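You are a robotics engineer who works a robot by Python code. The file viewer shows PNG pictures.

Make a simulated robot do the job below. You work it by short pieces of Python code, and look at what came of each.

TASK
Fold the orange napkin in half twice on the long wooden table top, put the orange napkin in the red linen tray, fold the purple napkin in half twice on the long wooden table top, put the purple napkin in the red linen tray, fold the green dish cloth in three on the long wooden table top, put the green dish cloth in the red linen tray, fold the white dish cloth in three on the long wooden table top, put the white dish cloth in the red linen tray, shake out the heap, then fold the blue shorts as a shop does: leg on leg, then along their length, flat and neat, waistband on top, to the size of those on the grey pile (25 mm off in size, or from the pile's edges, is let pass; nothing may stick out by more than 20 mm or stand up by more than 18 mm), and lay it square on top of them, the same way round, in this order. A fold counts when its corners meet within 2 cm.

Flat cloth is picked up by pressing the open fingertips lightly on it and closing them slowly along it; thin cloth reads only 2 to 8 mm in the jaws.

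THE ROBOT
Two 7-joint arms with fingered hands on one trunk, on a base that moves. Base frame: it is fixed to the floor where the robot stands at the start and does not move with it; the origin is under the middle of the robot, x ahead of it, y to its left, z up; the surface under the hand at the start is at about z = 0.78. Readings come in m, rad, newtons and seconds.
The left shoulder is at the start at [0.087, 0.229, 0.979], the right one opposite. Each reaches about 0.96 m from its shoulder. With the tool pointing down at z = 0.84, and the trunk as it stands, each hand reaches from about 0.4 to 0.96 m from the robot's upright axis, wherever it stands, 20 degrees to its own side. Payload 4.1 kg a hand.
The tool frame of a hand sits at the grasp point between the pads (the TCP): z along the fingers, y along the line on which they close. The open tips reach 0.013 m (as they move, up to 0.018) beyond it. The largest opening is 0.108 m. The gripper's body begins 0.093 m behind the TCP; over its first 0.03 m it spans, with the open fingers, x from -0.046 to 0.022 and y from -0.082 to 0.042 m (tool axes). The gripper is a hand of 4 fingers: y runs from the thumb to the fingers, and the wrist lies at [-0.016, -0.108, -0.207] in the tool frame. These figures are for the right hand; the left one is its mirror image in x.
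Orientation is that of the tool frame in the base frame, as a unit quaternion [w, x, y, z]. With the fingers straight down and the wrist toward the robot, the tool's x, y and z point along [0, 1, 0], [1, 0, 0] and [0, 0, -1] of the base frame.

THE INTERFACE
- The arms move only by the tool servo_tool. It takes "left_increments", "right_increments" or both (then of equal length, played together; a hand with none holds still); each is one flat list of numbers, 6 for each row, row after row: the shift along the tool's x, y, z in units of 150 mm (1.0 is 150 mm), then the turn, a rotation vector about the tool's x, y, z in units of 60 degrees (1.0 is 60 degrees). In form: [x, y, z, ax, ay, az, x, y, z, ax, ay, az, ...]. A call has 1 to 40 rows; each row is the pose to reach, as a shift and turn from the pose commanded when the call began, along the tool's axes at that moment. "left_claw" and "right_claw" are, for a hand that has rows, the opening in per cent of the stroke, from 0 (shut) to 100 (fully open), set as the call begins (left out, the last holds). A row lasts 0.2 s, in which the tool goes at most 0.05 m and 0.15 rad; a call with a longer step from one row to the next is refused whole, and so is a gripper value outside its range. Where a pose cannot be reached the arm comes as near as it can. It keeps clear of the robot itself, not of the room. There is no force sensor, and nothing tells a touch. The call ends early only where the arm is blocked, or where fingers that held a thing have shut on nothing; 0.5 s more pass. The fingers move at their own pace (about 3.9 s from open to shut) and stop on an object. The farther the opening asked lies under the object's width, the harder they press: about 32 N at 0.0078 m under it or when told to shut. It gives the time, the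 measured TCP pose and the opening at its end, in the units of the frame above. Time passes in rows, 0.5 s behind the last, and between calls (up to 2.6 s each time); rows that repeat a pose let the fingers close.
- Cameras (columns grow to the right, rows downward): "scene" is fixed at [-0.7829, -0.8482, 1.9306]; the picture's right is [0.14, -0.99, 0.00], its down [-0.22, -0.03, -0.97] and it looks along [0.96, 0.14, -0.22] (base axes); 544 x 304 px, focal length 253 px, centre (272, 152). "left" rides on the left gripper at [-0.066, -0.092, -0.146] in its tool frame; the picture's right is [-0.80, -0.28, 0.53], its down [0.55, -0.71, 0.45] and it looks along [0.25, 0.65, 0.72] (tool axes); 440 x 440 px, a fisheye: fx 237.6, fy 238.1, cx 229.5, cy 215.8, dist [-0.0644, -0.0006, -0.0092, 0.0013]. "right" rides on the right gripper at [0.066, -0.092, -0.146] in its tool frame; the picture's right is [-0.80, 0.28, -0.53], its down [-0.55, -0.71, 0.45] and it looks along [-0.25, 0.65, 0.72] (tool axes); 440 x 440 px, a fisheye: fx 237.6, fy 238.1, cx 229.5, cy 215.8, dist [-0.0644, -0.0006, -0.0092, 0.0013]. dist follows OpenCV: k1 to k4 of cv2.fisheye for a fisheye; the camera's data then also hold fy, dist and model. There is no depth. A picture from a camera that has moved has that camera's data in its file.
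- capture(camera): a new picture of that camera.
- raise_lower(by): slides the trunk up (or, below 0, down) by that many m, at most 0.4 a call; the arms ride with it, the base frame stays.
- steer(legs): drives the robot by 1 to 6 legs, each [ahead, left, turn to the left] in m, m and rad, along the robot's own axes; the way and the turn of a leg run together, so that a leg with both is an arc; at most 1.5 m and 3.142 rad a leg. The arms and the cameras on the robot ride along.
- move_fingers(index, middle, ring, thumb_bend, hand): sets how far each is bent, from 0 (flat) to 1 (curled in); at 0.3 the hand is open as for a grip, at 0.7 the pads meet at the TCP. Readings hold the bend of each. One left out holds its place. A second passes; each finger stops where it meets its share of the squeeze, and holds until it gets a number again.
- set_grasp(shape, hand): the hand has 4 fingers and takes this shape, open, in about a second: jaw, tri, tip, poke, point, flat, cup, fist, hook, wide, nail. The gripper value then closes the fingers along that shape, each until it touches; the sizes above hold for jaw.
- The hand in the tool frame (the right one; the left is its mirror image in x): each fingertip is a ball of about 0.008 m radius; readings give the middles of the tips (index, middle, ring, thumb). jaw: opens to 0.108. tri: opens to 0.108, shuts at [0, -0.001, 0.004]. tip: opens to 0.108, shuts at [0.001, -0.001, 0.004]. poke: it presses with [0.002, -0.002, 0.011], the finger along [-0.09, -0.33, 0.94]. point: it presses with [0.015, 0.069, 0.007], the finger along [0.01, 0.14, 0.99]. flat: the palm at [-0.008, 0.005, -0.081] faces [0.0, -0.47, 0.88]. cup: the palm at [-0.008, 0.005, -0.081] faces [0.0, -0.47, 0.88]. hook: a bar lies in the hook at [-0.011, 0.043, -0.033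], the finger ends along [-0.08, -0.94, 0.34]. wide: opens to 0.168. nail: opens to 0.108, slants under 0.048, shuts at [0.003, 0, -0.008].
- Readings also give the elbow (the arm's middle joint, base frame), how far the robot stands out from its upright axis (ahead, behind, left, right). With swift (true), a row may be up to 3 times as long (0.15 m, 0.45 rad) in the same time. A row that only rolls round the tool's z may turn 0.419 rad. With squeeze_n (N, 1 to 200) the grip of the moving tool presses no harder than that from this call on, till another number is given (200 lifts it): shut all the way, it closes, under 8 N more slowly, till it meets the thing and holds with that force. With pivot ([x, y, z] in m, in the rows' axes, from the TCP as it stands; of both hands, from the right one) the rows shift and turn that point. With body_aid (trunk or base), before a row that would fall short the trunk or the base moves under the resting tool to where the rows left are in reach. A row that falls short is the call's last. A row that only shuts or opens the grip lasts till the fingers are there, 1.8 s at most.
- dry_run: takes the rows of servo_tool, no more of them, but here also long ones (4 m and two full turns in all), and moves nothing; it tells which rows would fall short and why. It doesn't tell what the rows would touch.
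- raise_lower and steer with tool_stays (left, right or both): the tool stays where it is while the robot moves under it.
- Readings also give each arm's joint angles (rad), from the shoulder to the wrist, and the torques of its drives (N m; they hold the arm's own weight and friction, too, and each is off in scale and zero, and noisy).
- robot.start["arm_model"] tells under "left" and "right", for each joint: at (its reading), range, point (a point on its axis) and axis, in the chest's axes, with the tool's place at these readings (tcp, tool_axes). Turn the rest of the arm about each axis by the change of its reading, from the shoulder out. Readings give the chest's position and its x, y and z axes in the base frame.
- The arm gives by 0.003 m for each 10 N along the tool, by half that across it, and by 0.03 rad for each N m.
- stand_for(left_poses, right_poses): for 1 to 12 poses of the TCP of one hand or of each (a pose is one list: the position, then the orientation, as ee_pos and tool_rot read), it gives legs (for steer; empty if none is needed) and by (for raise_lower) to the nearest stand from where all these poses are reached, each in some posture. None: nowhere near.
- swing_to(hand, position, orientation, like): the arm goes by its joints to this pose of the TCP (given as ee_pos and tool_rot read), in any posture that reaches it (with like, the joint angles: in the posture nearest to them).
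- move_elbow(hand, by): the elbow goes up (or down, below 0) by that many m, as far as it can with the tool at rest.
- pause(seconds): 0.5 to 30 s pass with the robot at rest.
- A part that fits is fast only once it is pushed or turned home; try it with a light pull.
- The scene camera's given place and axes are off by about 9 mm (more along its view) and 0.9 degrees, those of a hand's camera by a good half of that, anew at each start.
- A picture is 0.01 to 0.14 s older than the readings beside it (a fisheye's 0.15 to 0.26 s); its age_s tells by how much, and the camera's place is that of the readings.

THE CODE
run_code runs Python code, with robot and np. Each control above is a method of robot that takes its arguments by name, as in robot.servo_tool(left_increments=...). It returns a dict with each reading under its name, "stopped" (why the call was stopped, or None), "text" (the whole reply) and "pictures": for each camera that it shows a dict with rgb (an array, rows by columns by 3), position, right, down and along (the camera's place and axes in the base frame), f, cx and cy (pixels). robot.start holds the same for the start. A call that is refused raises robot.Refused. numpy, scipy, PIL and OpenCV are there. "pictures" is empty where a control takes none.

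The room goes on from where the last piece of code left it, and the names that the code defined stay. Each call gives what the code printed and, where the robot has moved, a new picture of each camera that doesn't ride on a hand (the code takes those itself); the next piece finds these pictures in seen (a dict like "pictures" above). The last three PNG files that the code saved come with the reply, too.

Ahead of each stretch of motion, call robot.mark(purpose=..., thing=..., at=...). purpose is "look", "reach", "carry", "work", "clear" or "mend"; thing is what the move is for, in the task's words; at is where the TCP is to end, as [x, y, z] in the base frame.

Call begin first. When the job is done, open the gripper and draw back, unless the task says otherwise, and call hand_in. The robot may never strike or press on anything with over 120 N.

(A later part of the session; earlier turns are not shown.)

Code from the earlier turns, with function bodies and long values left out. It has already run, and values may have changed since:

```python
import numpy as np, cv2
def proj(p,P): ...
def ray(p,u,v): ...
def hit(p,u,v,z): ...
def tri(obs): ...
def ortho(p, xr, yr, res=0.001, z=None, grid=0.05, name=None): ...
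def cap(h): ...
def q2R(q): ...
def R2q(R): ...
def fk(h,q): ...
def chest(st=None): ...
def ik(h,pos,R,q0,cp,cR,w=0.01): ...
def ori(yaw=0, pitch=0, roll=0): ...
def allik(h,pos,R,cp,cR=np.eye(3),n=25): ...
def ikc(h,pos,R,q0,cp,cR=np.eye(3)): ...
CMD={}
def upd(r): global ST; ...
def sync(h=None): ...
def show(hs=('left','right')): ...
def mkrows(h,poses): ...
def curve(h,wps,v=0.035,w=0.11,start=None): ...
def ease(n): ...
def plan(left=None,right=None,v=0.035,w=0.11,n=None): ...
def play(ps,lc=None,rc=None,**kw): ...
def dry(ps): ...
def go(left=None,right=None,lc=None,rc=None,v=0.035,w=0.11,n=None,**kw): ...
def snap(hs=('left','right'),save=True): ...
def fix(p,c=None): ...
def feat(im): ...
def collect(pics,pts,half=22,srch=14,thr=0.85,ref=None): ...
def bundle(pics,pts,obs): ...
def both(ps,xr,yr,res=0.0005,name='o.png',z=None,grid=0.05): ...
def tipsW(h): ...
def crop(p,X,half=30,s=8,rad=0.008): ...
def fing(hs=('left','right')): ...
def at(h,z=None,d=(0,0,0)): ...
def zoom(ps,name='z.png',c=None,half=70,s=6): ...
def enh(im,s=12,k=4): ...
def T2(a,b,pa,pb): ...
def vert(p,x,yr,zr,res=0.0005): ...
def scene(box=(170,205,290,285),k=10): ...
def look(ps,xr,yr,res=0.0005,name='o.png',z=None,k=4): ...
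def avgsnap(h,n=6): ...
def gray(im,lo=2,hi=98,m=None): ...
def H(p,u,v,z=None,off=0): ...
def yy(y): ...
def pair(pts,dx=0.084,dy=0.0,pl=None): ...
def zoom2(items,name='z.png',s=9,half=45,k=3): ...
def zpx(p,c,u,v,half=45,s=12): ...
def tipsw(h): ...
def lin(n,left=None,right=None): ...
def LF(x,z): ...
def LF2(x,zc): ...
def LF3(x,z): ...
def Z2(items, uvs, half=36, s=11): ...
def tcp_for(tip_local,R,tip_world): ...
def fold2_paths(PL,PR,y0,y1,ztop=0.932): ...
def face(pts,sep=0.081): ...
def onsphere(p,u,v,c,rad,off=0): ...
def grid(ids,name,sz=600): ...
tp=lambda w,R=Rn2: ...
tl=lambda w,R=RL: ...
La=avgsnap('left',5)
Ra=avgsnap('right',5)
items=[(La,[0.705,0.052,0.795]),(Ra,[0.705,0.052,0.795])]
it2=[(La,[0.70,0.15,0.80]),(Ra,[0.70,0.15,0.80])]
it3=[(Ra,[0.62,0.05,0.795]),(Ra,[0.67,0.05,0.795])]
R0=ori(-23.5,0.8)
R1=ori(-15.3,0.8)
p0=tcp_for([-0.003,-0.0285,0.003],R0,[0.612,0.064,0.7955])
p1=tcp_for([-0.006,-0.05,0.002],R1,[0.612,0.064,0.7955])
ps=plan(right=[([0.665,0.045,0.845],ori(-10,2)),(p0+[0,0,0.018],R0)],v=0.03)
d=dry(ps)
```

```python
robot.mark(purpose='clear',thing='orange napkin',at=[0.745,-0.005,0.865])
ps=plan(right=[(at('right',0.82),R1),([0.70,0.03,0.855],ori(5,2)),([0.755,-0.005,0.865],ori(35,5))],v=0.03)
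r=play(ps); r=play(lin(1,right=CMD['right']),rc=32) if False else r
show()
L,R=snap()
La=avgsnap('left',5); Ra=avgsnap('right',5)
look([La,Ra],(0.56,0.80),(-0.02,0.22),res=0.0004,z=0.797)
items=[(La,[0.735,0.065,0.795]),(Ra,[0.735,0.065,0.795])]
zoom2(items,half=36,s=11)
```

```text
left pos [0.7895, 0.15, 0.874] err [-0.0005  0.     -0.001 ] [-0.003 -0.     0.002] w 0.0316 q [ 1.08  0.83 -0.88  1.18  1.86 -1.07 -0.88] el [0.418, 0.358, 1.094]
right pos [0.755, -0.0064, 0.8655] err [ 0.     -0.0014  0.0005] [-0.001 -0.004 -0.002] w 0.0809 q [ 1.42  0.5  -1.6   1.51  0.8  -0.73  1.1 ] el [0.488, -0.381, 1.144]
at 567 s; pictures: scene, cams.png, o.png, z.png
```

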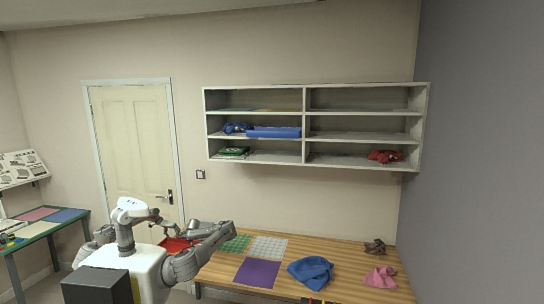

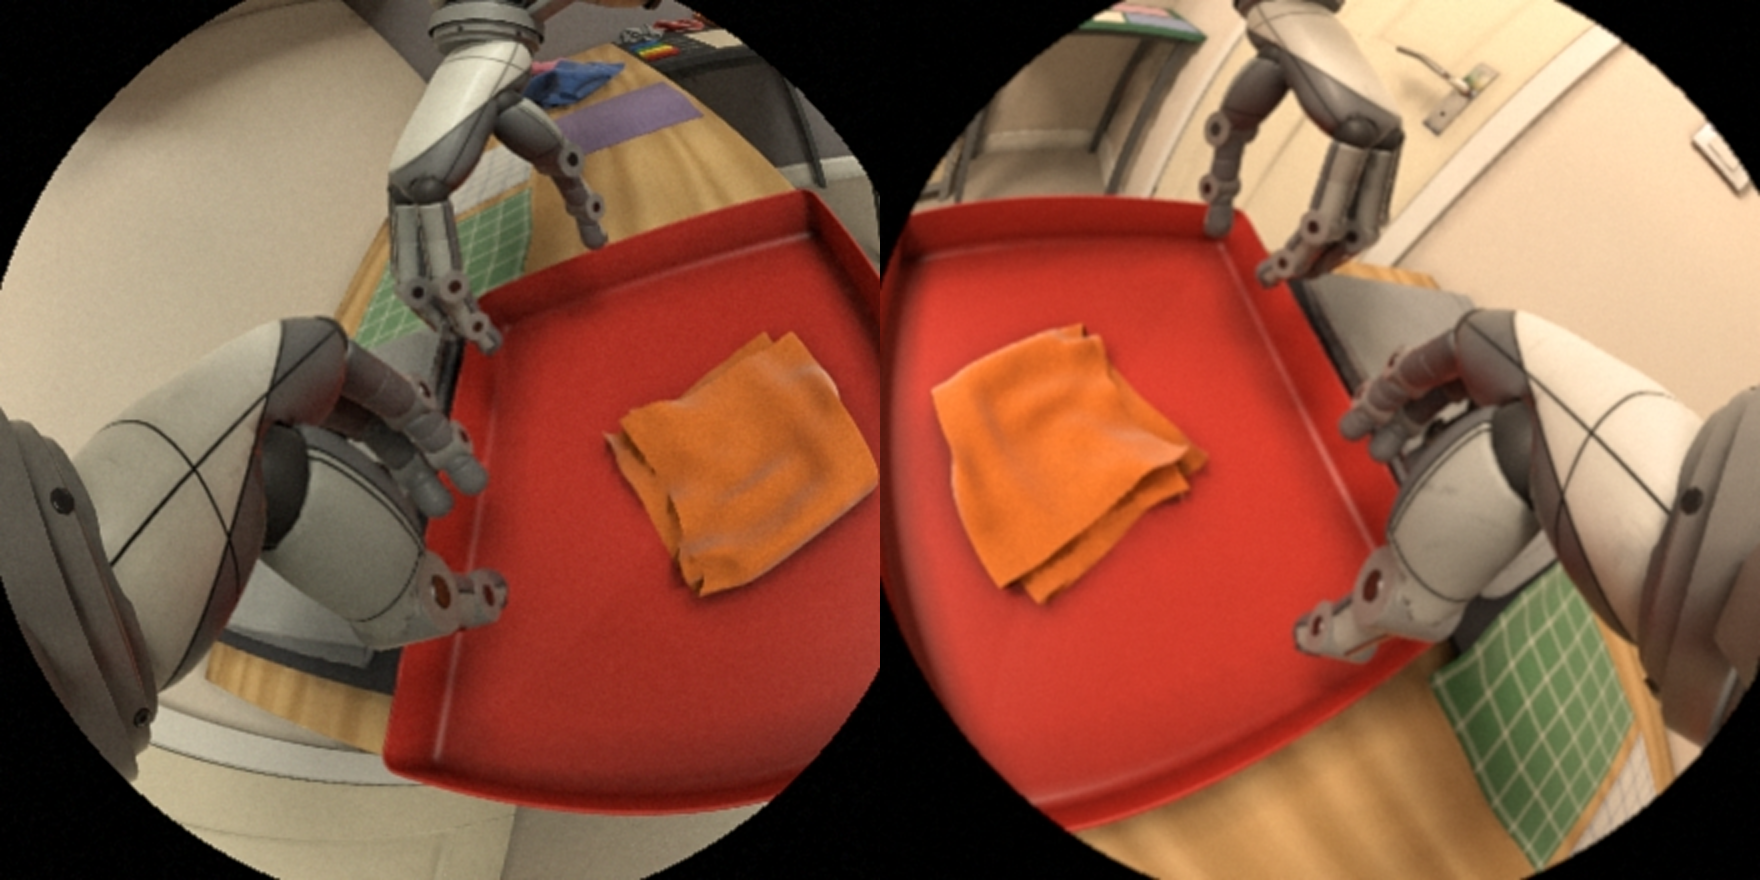

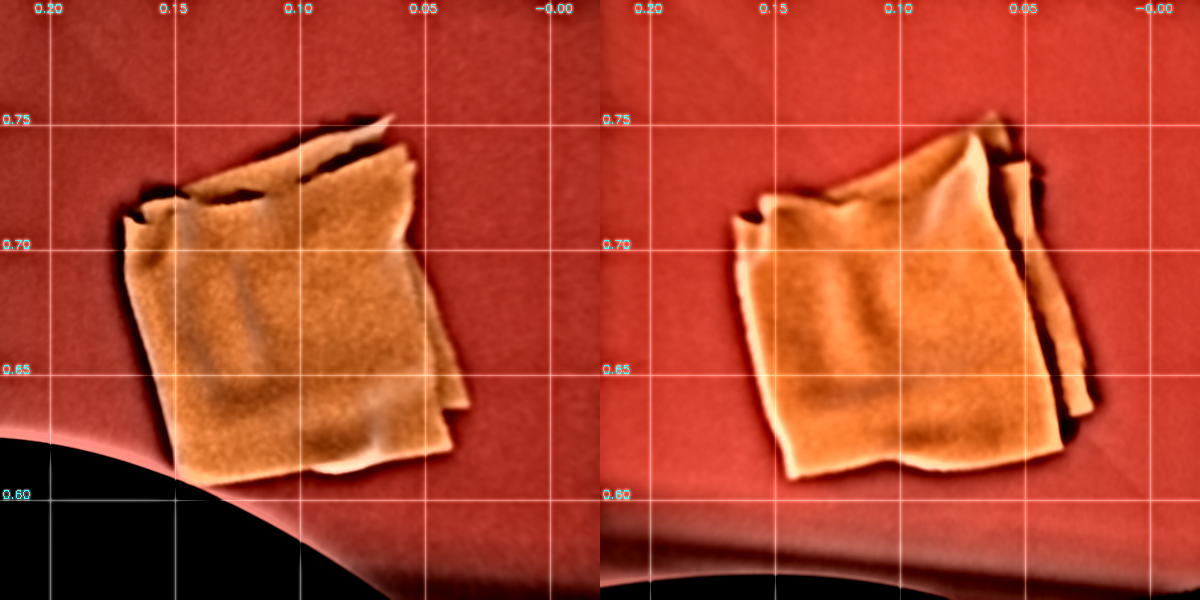

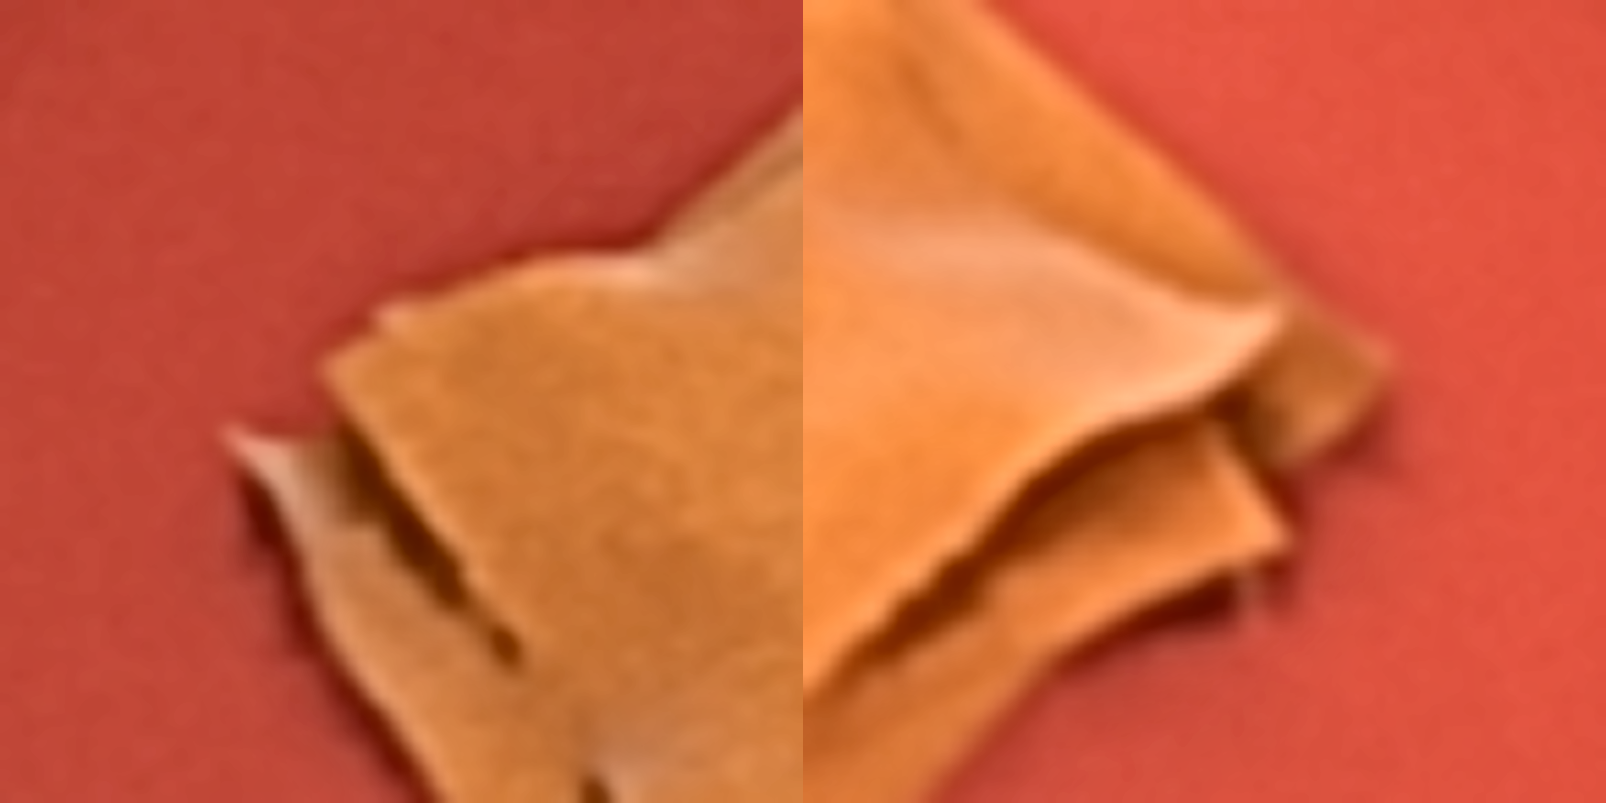

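```python
O2=Z2(items,[(222,430),(1392,355)]); B=Z2(items,[(378,315),(1290,540)]); A=Z2(items,[(322,368),(1285,305)])
for a,b in [('O2','B'),('A','B'),('A','O2')]: print(a,b,round(np.linalg.norm(eval(a)-eval(b)),4),round(np.linalg.norm((eval(a)-eval(b))[:2]),4))
N1=T2(La,Ra,(792,332),(1001,589)); N2=T2(La,Ra,(766,332),(1042,603)); print(np.linalg.norm(N1-N2))
```

```text
[0.7548 0.0628 0.7973] [0.0004 0.0004]
[0.7372 0.0501 0.792 ] [0.0009 0.0009]
[0.7405 0.0671 0.8073] [0.0005 0.0005]
O2 B 0.0223 0.0216
A B 0.023 0.0173
A O2 0.018 0.015
[0.62  0.036 0.792] 0.0013
[0.637 0.024 0.788] 0.0022
0.020505719936231355
at 567 s; pictures: none, as the robot has not moved
```

```python
Ra=avgsnap('right',12)
it3=[(Ra,[0.65,0.04,0.795]),(Ra,[0.71,0.05,0.795])]
zoom2(it3,name='z2.png',half=30,s=13,k=5)
```

```text
at 567 s; pictures: z2.png
```

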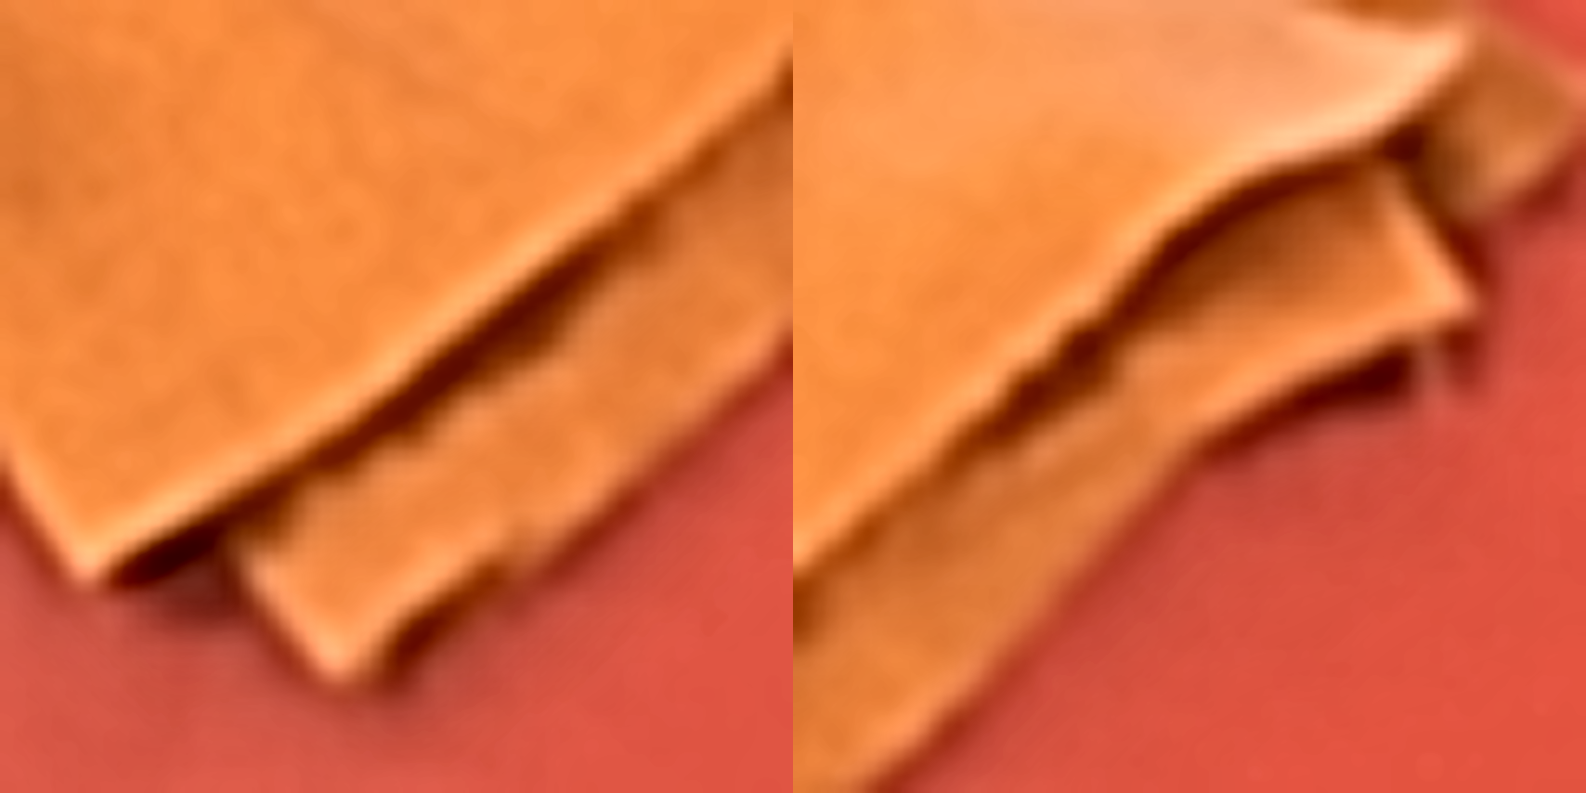

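```python
La=avgsnap('left',8)
zoom2([(La,[0.825,-0.08,0.80]),(La,[0.55,-0.05,0.80])],half=36,s=11)
H(La,507,327,0.785); H(La,478,297,0.828); H(La,808,234,0.785); H(La,806,192,0.828); H(La,437,758,0.785); H(La,386,768,0.828)
T2(La,Ra,(437,758),(1221,243)); T2(La,Ra,(386,768),(1243,211))
```

```text
[ 0.8267 -0.0856  0.785 ]
[ 0.8277 -0.0798  0.828 ]
[ 0.5511 -0.057   0.785 ]
[ 0.5484 -0.0484  0.828 ]
[0.8612 0.2456 0.785 ]
[0.8593 0.2528 0.828 ]
[0.86  0.245 0.789] 0.0013
[0.871 0.254 0.819] 0.002
at 567 s; pictures: z.png
```

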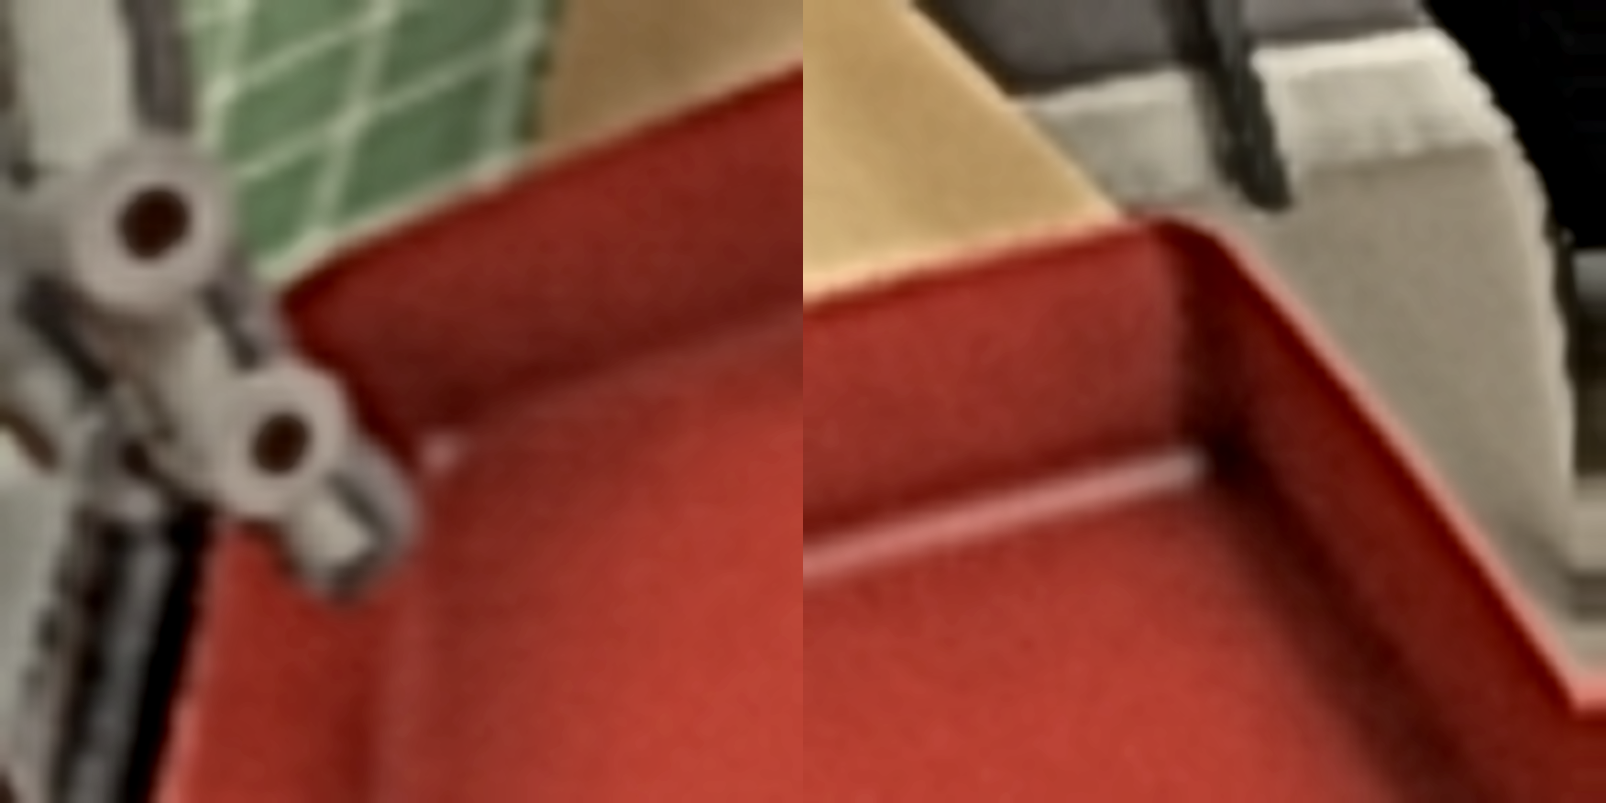

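```python
robot.mark(purpose='carry',thing='orange napkin',at=[0.755,-0.012,0.798])
Ra0=ori(14,0.8); Ra1=ori(-6,0.8)
ps=plan(right=[([0.70,0.06,0.852],ori(20,2)),([0.6636,0.094,0.822],Ra0),([0.6636,0.094,0.798],Ra0)],v=0.025)
d=dry(ps)
if 'every row is in reach' in d['text']:
    r=play(ps,rc=39); show(('right',)); fing(('right',))
    ps=plan(right=[([0.70,0.03,0.798],ori(0,0.8)),([0.750,-0.010,0.798],Ra1)],v=0.015)
    r=play(ps); show(('right',))
    L,R=snap()
    look([L,R],(0.62,0.86),(-0.12,0.12),res=0.0004,z=0.795)
```

```text
every row is in reach
right fingertips at the last pose, as now bent (base frame): [[0.709, 0.114, 0.795], [0.713, 0.096, 0.794], [0.718, 0.078, 0.799], [0.618, 0.076, 0.795]]
right pos [0.6637, 0.0933, 0.7986] err [ 0.0001 -0.0007  0.0006] [ 0.003 -0.001 -0.003] w 0.0439 q [ 1.34  0.19 -1.6   1.46  0.63 -1.17  1.6 ] el [0.478, -0.275, 1.08]
right w 0.0439 bend [0.55, 0.54, 0.54, 0.53] tips [[0.0075, 0.028, 0.0045], [-0.009, 0.029, 0.003], [-0.0281, 0.0297, -0.0007], [-0.0021, -0.0294, 0.0028]] tq [25.65, 3.02, 9.5, 5.09, -1.89, 0.0, -0.15]
right pos [0.7497, -0.0106, 0.7992] err [-0.0003 -0.0006  0.0012] [ 0.001 -0.     0.001] w 0.0422 q [ 1.32  0.29 -1.56  1.34  0.68 -1.23  1.69] el [0.481, -0.314, 1.083]
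at 572 s; pictures: scene, cams.png, o.png
```

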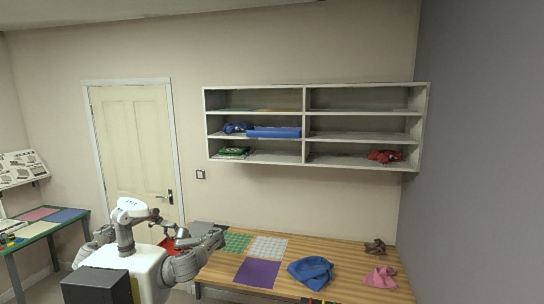

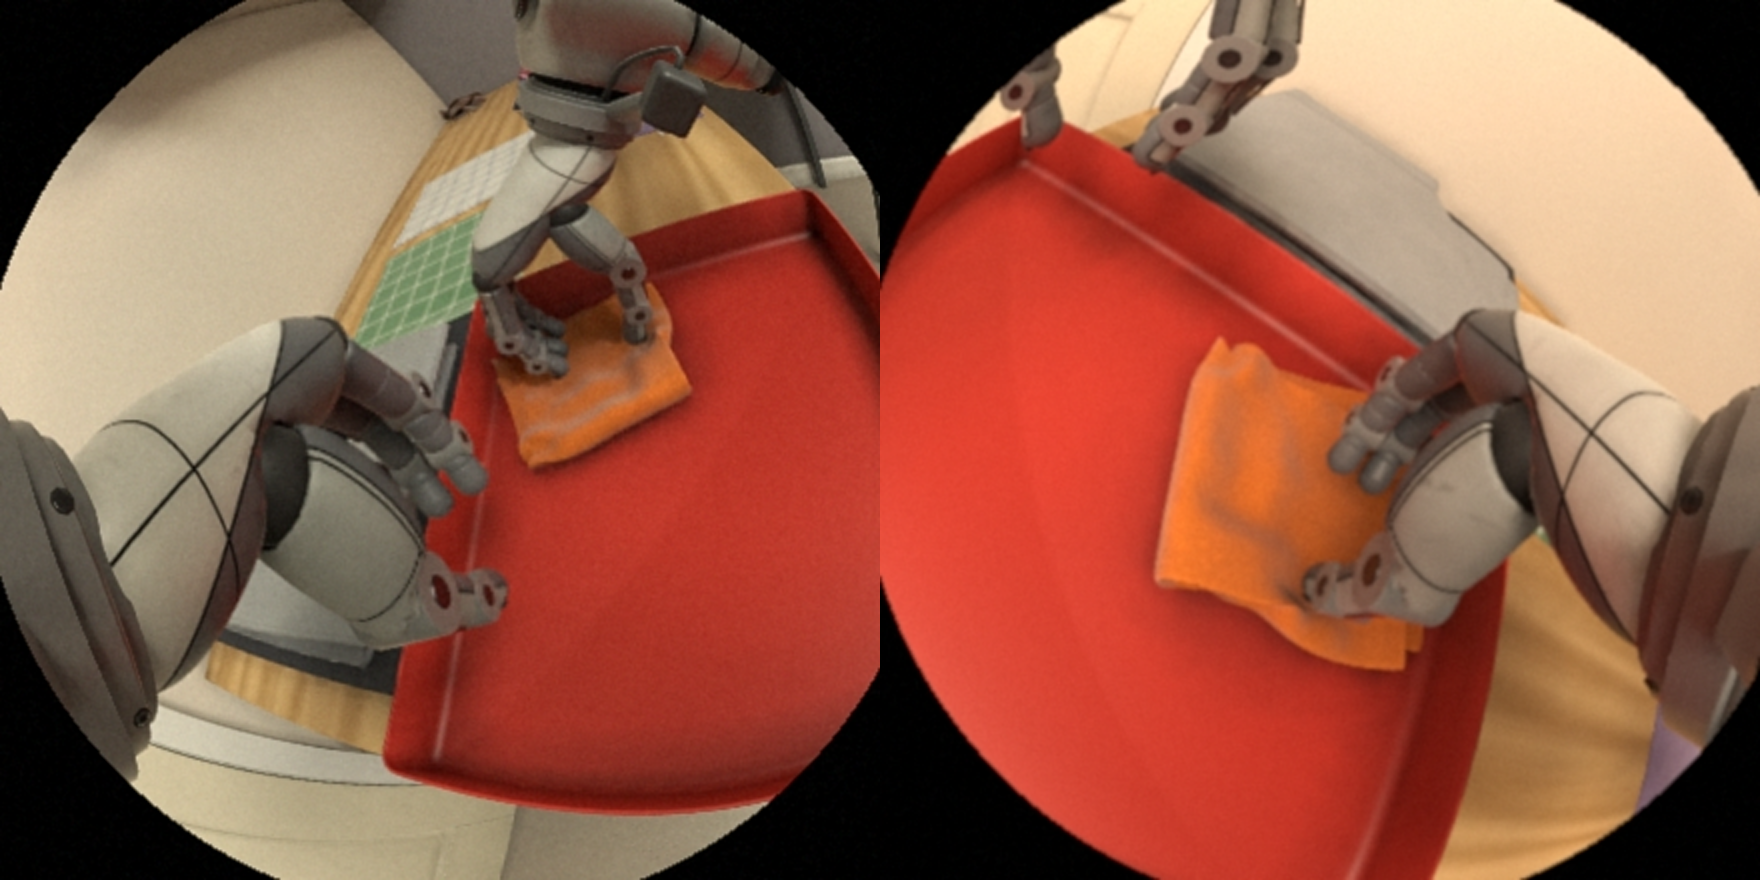

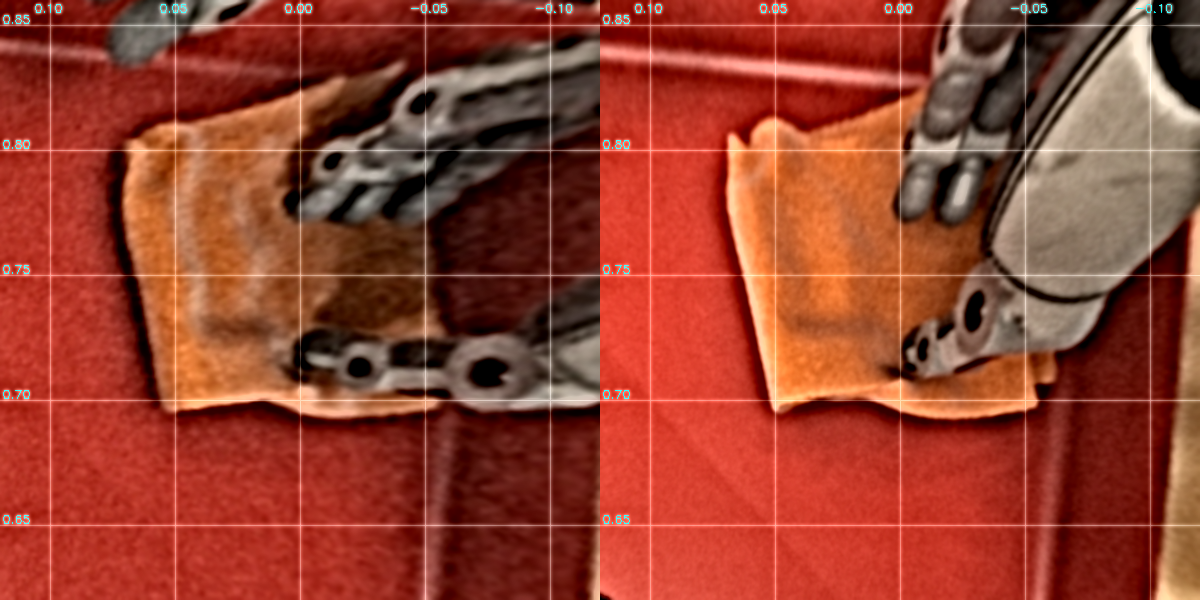

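```python
robot.mark(purpose='carry',thing='orange napkin',at=[0.755,-0.02,0.798])
Ra2=ori(-19,0.8)
ps=plan(right=[([0.753,-0.019,0.7975],Ra2),([0.756,-0.020,0.7975],Ra2)],v=0.006,w=0.06)
r=play(ps); show(('right',))
robot.mark(purpose='clear',thing='orange napkin',at=[0.76,-0.17,0.90])
ps=plan(right=[(at('right',0.825),Ra2),([0.76,-0.04,0.868],ori(-5,2)),([0.80,-0.135,0.885],ori(35,0))],
        left=[([0.83,0.07,0.875],ori(-65,3))],v=0.03)
d=dry(ps)
if 'every row is in reach' in d['text']:
    r=play(ps); show()
    L,R=snap()
    La=avgsnap('left',5); Ra=avgsnap('right',5)
    look([La,Ra],(0.62,0.86),(-0.12,0.12),res=0.0004,z=0.795)
    items=[(La,[0.815,-0.06,0.797]),(Ra,[0.815,-0.06,0.797])]
    zoom2(items,half=36,s=11)
```

```text
right pos [0.7558, -0.0204, 0.7983] err [-0.0002 -0.0004  0.0008] [ 0.003 -0.002 -0.002] w 0.0388 q [ 1.32  0.24 -1.54  1.26  0.71 -1.36  1.84] el [0.479, -0.295, 1.079]
every row is in reach
left fingertips at the last pose, as now bent (base frame): [[0.832, 0.044, 0.871], [0.849, 0.052, 0.871], [0.865, 0.06, 0.876], [0.821, 0.092, 0.871]]
right fingertips at the last pose, as now bent (base frame): [[0.814, -0.116, 0.882], [0.826, -0.128, 0.882], [0.836, -0.145, 0.885], [0.785, -0.146, 0.884]]
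left pos [0.83, 0.0698, 0.8744] err [ 0.     -0.0002 -0.0006] [-0.    -0.003 -0.001] w 0.0316 q [ 1.21  0.64 -0.98  1.03  1.7  -1.03 -0.69] el [0.459, 0.283, 1.103]
right pos [0.7999, -0.1353, 0.8841] err [-0.0001 -0.0003 -0.0009] [ 0.003 -0.004 -0.005] w 0.0405 q [ 1.41  0.69 -1.52  1.46  1.16 -0.71  0.68] el [0.473, -0.447, 1.165]
at 577 s; pictures: scene, cams.png, o.png, z.png
```

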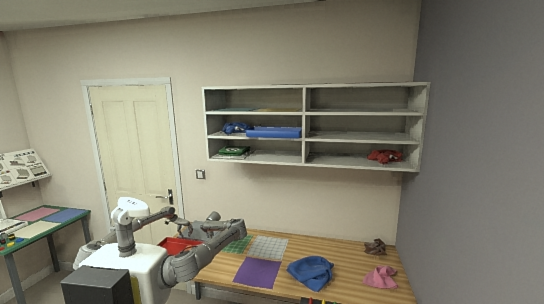

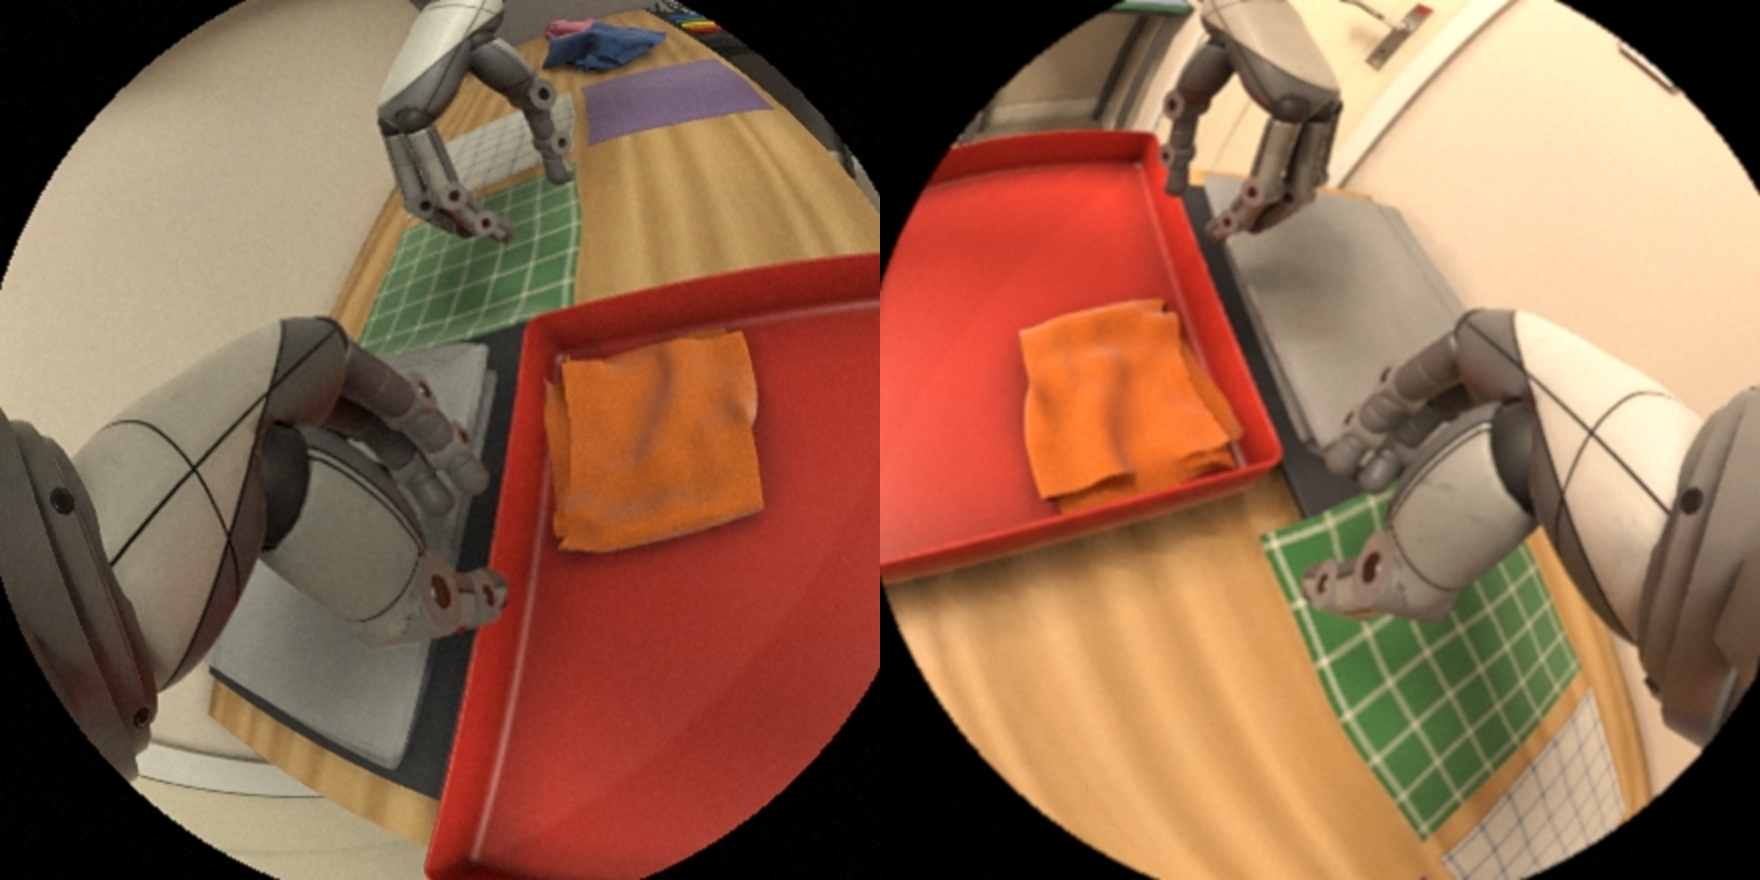

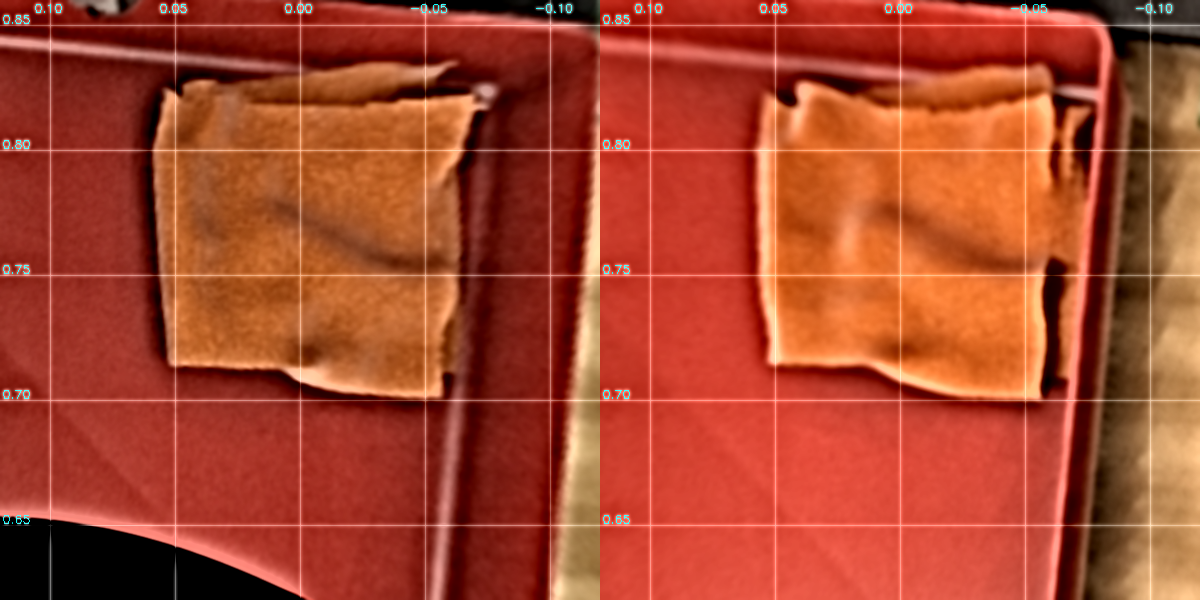

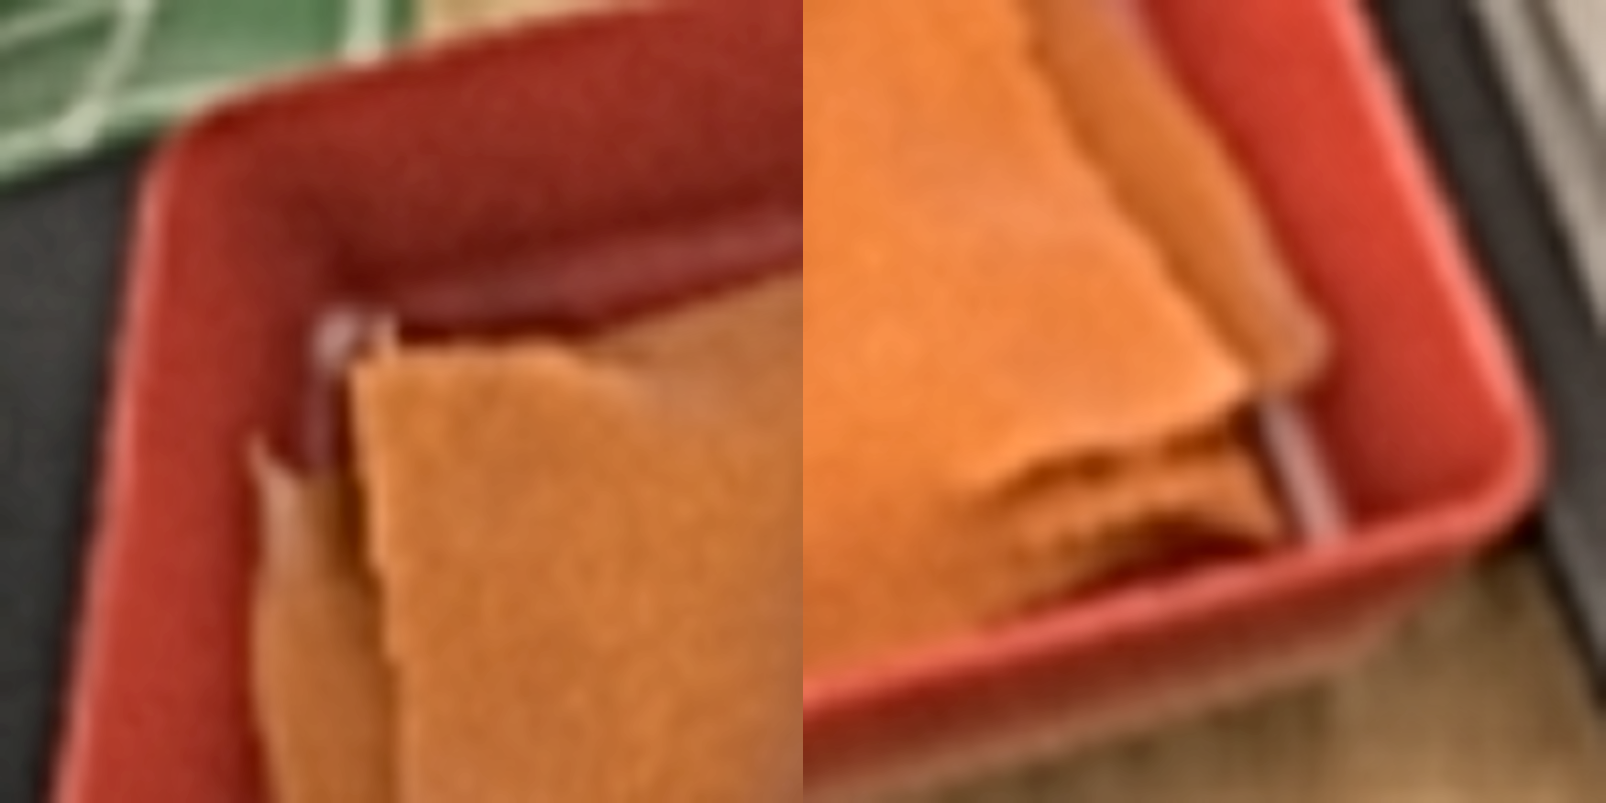

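```python
O2=Z2(items,[(255,432),(1322,368)]); B=Z2(items,[(390,318),(1285,535)]); A=Z2(items,[(355,365),(1250,388)])
for a,b in [('O2','B'),('A','B'),('A','O2')]: print(a,b,round(np.linalg.norm(eval(a)-eval(b)),4),round(np.linalg.norm((eval(a)-eval(b))[:2]),4))
N1=T2(La,Ra,(742,331),(1042,499)); N2=T2(La,Ra,(724,329),(1062,513)); print(np.linalg.norm(N1-N2))
zoom2(items,half=20,s=20,k=5)
```

```text
[ 0.8322 -0.0607  0.7971] [0.0015 0.0015]
[ 0.8177 -0.0763  0.7936] [0.0005 0.0005]
[ 0.818  -0.0621  0.8027] [0.0003 0.0003]
O2 B 0.0216 0.0213
A B 0.0168 0.0142
A O2 0.0153 0.0143
[ 0.701 -0.056  0.794] 0.0002
[ 0.71  -0.066  0.789] 0.0008
0.014459970767904033
at 577 s; pictures: z.png
```

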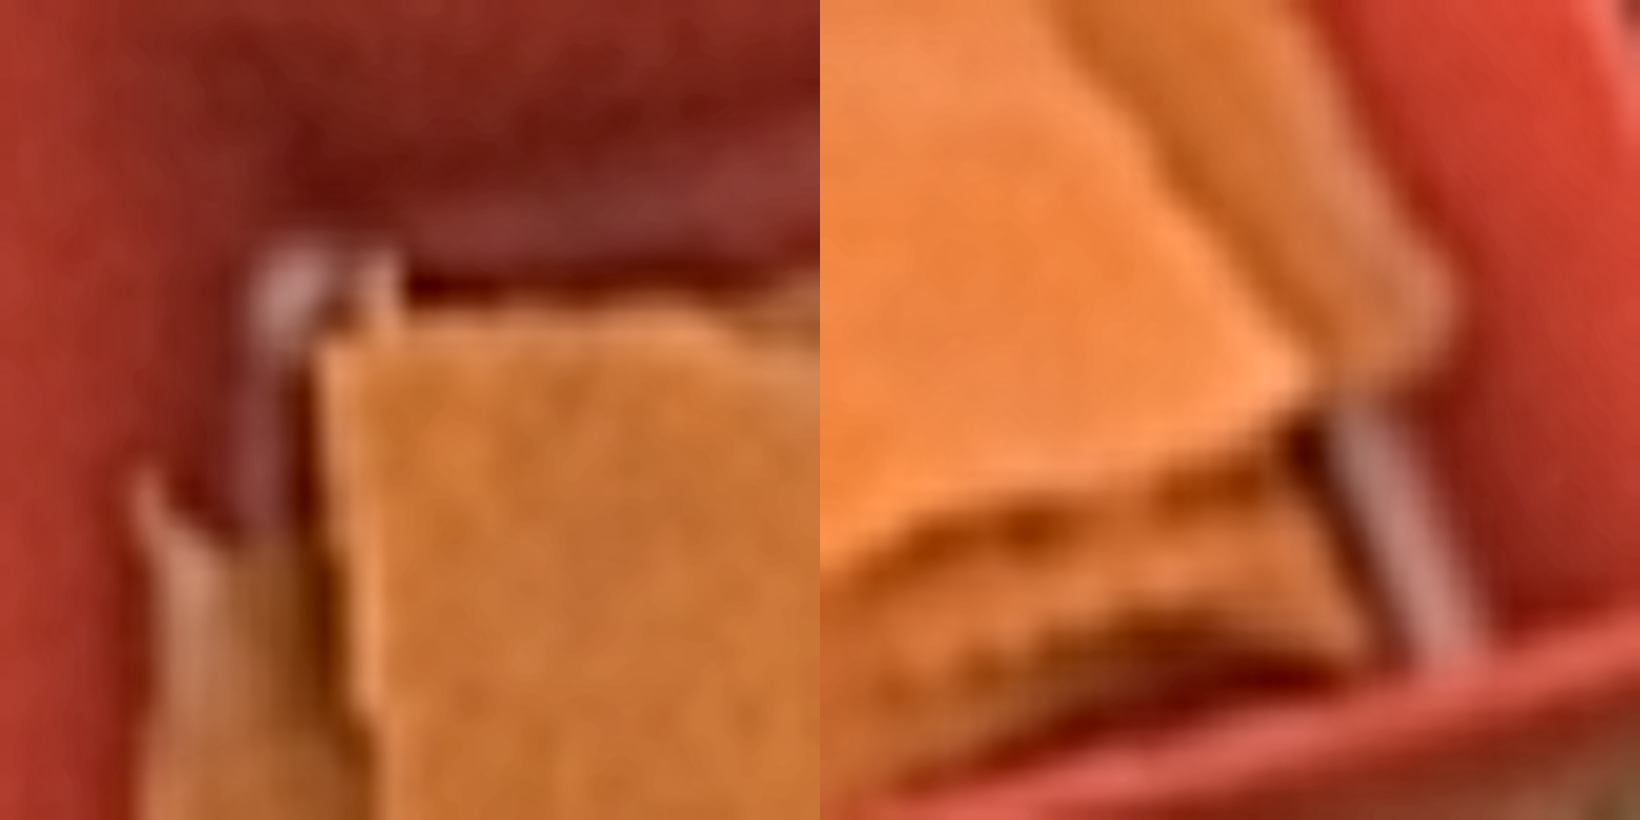

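```python
robot.mark(purpose='carry',thing='orange napkin',at=[0.763,-0.030,0.798])
Ra2=ori(-3,0.8)
ps=plan(right=[([0.765,-0.05,0.865],ori(8,1)),([0.753,-0.019,0.83],Ra2),([0.753,-0.019,0.7975],Ra2)],left=[([0.83,0.10,0.88],ori(-65,3))],v=0.025)
d=dry(ps)
if 'every row is in reach' in d['text']:
    r=play(ps,rc=36); show(('right',))
    ps=plan(right=[([0.7635,-0.030,0.7975],ori(-6,0.8))],v=0.006,w=0.06)
    r=play(ps); show(('right',)); fing(('right',))
    robot.mark(purpose='clear',thing='orange napkin',at=[0.78,-0.125,0.89])
    ps=plan(right=[(at('right',0.825,(-0.002,0.002,0)),ori(-6,0.8)),([0.76,-0.045,0.868],ori(0,2)),([0.79,-0.125,0.895],ori(35,0))],v=0.03)
    r=play(ps); show()
    L,R=snap()
    La=avgsnap('left',5); Ra=avgsnap('right',5)
    look([La,Ra],(0.62,0.86),(-0.12,0.12),res=0.0004,z=0.795)
    items=[(La,[0.825,-0.07,0.797]),(Ra,[0.825,-0.07,0.797])]
    zoom2(items,half=20,s=20,k=5)
```

```text
every row is in reach
left fingertips at the last pose, as now bent (base frame): [[0.832, 0.074, 0.876], [0.849, 0.082, 0.876], [0.865, 0.09, 0.881], [0.821, 0.122, 0.876]]
right fingertips at the last pose, as now bent (base frame): [[0.783, -0.013, 0.794], [0.782, -0.03, 0.794], [0.781, -0.049, 0.798], [0.724, -0.02, 0.794]]
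right pos [0.7524, -0.0189, 0.7985] err [-0.0006  0.0001  0.001 ] [ 0.    -0.    -0.004] w 0.0388 q [ 1.31  0.32 -1.56  1.35  0.68 -1.19  1.65] el [0.481, -0.325, 1.084]
right pos [0.7631, -0.0295, 0.7985] err [-0.0004  0.0005  0.001 ] [-0.001  0.001  0.001] w 0.0388 q [ 1.31  0.32 -1.55  1.32  0.69 -1.2   1.66] el [0.481, -0.325, 1.083]
right w 0.0388 bend [0.56, 0.56, 0.55, 0.56] tips [[0.0083, 0.0273, 0.0037], [-0.0088, 0.0271, 0.0039], [-0.028, 0.028, -0.0004], [-0.0028, -0.0279, 0.0032]] tq [27.35, 4.72, 7.78, 3.55, -1.77, -0.31, -0.11]
left pos [0.8307, 0.0999, 0.8793] err [ 0.0007 -0.0001 -0.0007] [-0.    -0.003 -0.001] w 0.0316 q [ 1.21  0.68 -0.97  1.01  1.75 -1.05 -0.74] el [0.456, 0.296, 1.108]
right pos [0.7897, -0.1255, 0.8943] err [-0.0003 -0.0005 -0.0007] [-0.    -0.004 -0.   ] w 0.0384 q [ 1.43  0.7  -1.53  1.51  1.14 -0.74  0.73] el [0.474, -0.447, 1.172]
at 583 s; pictures: scene, cams.png, o.png, z.png
```

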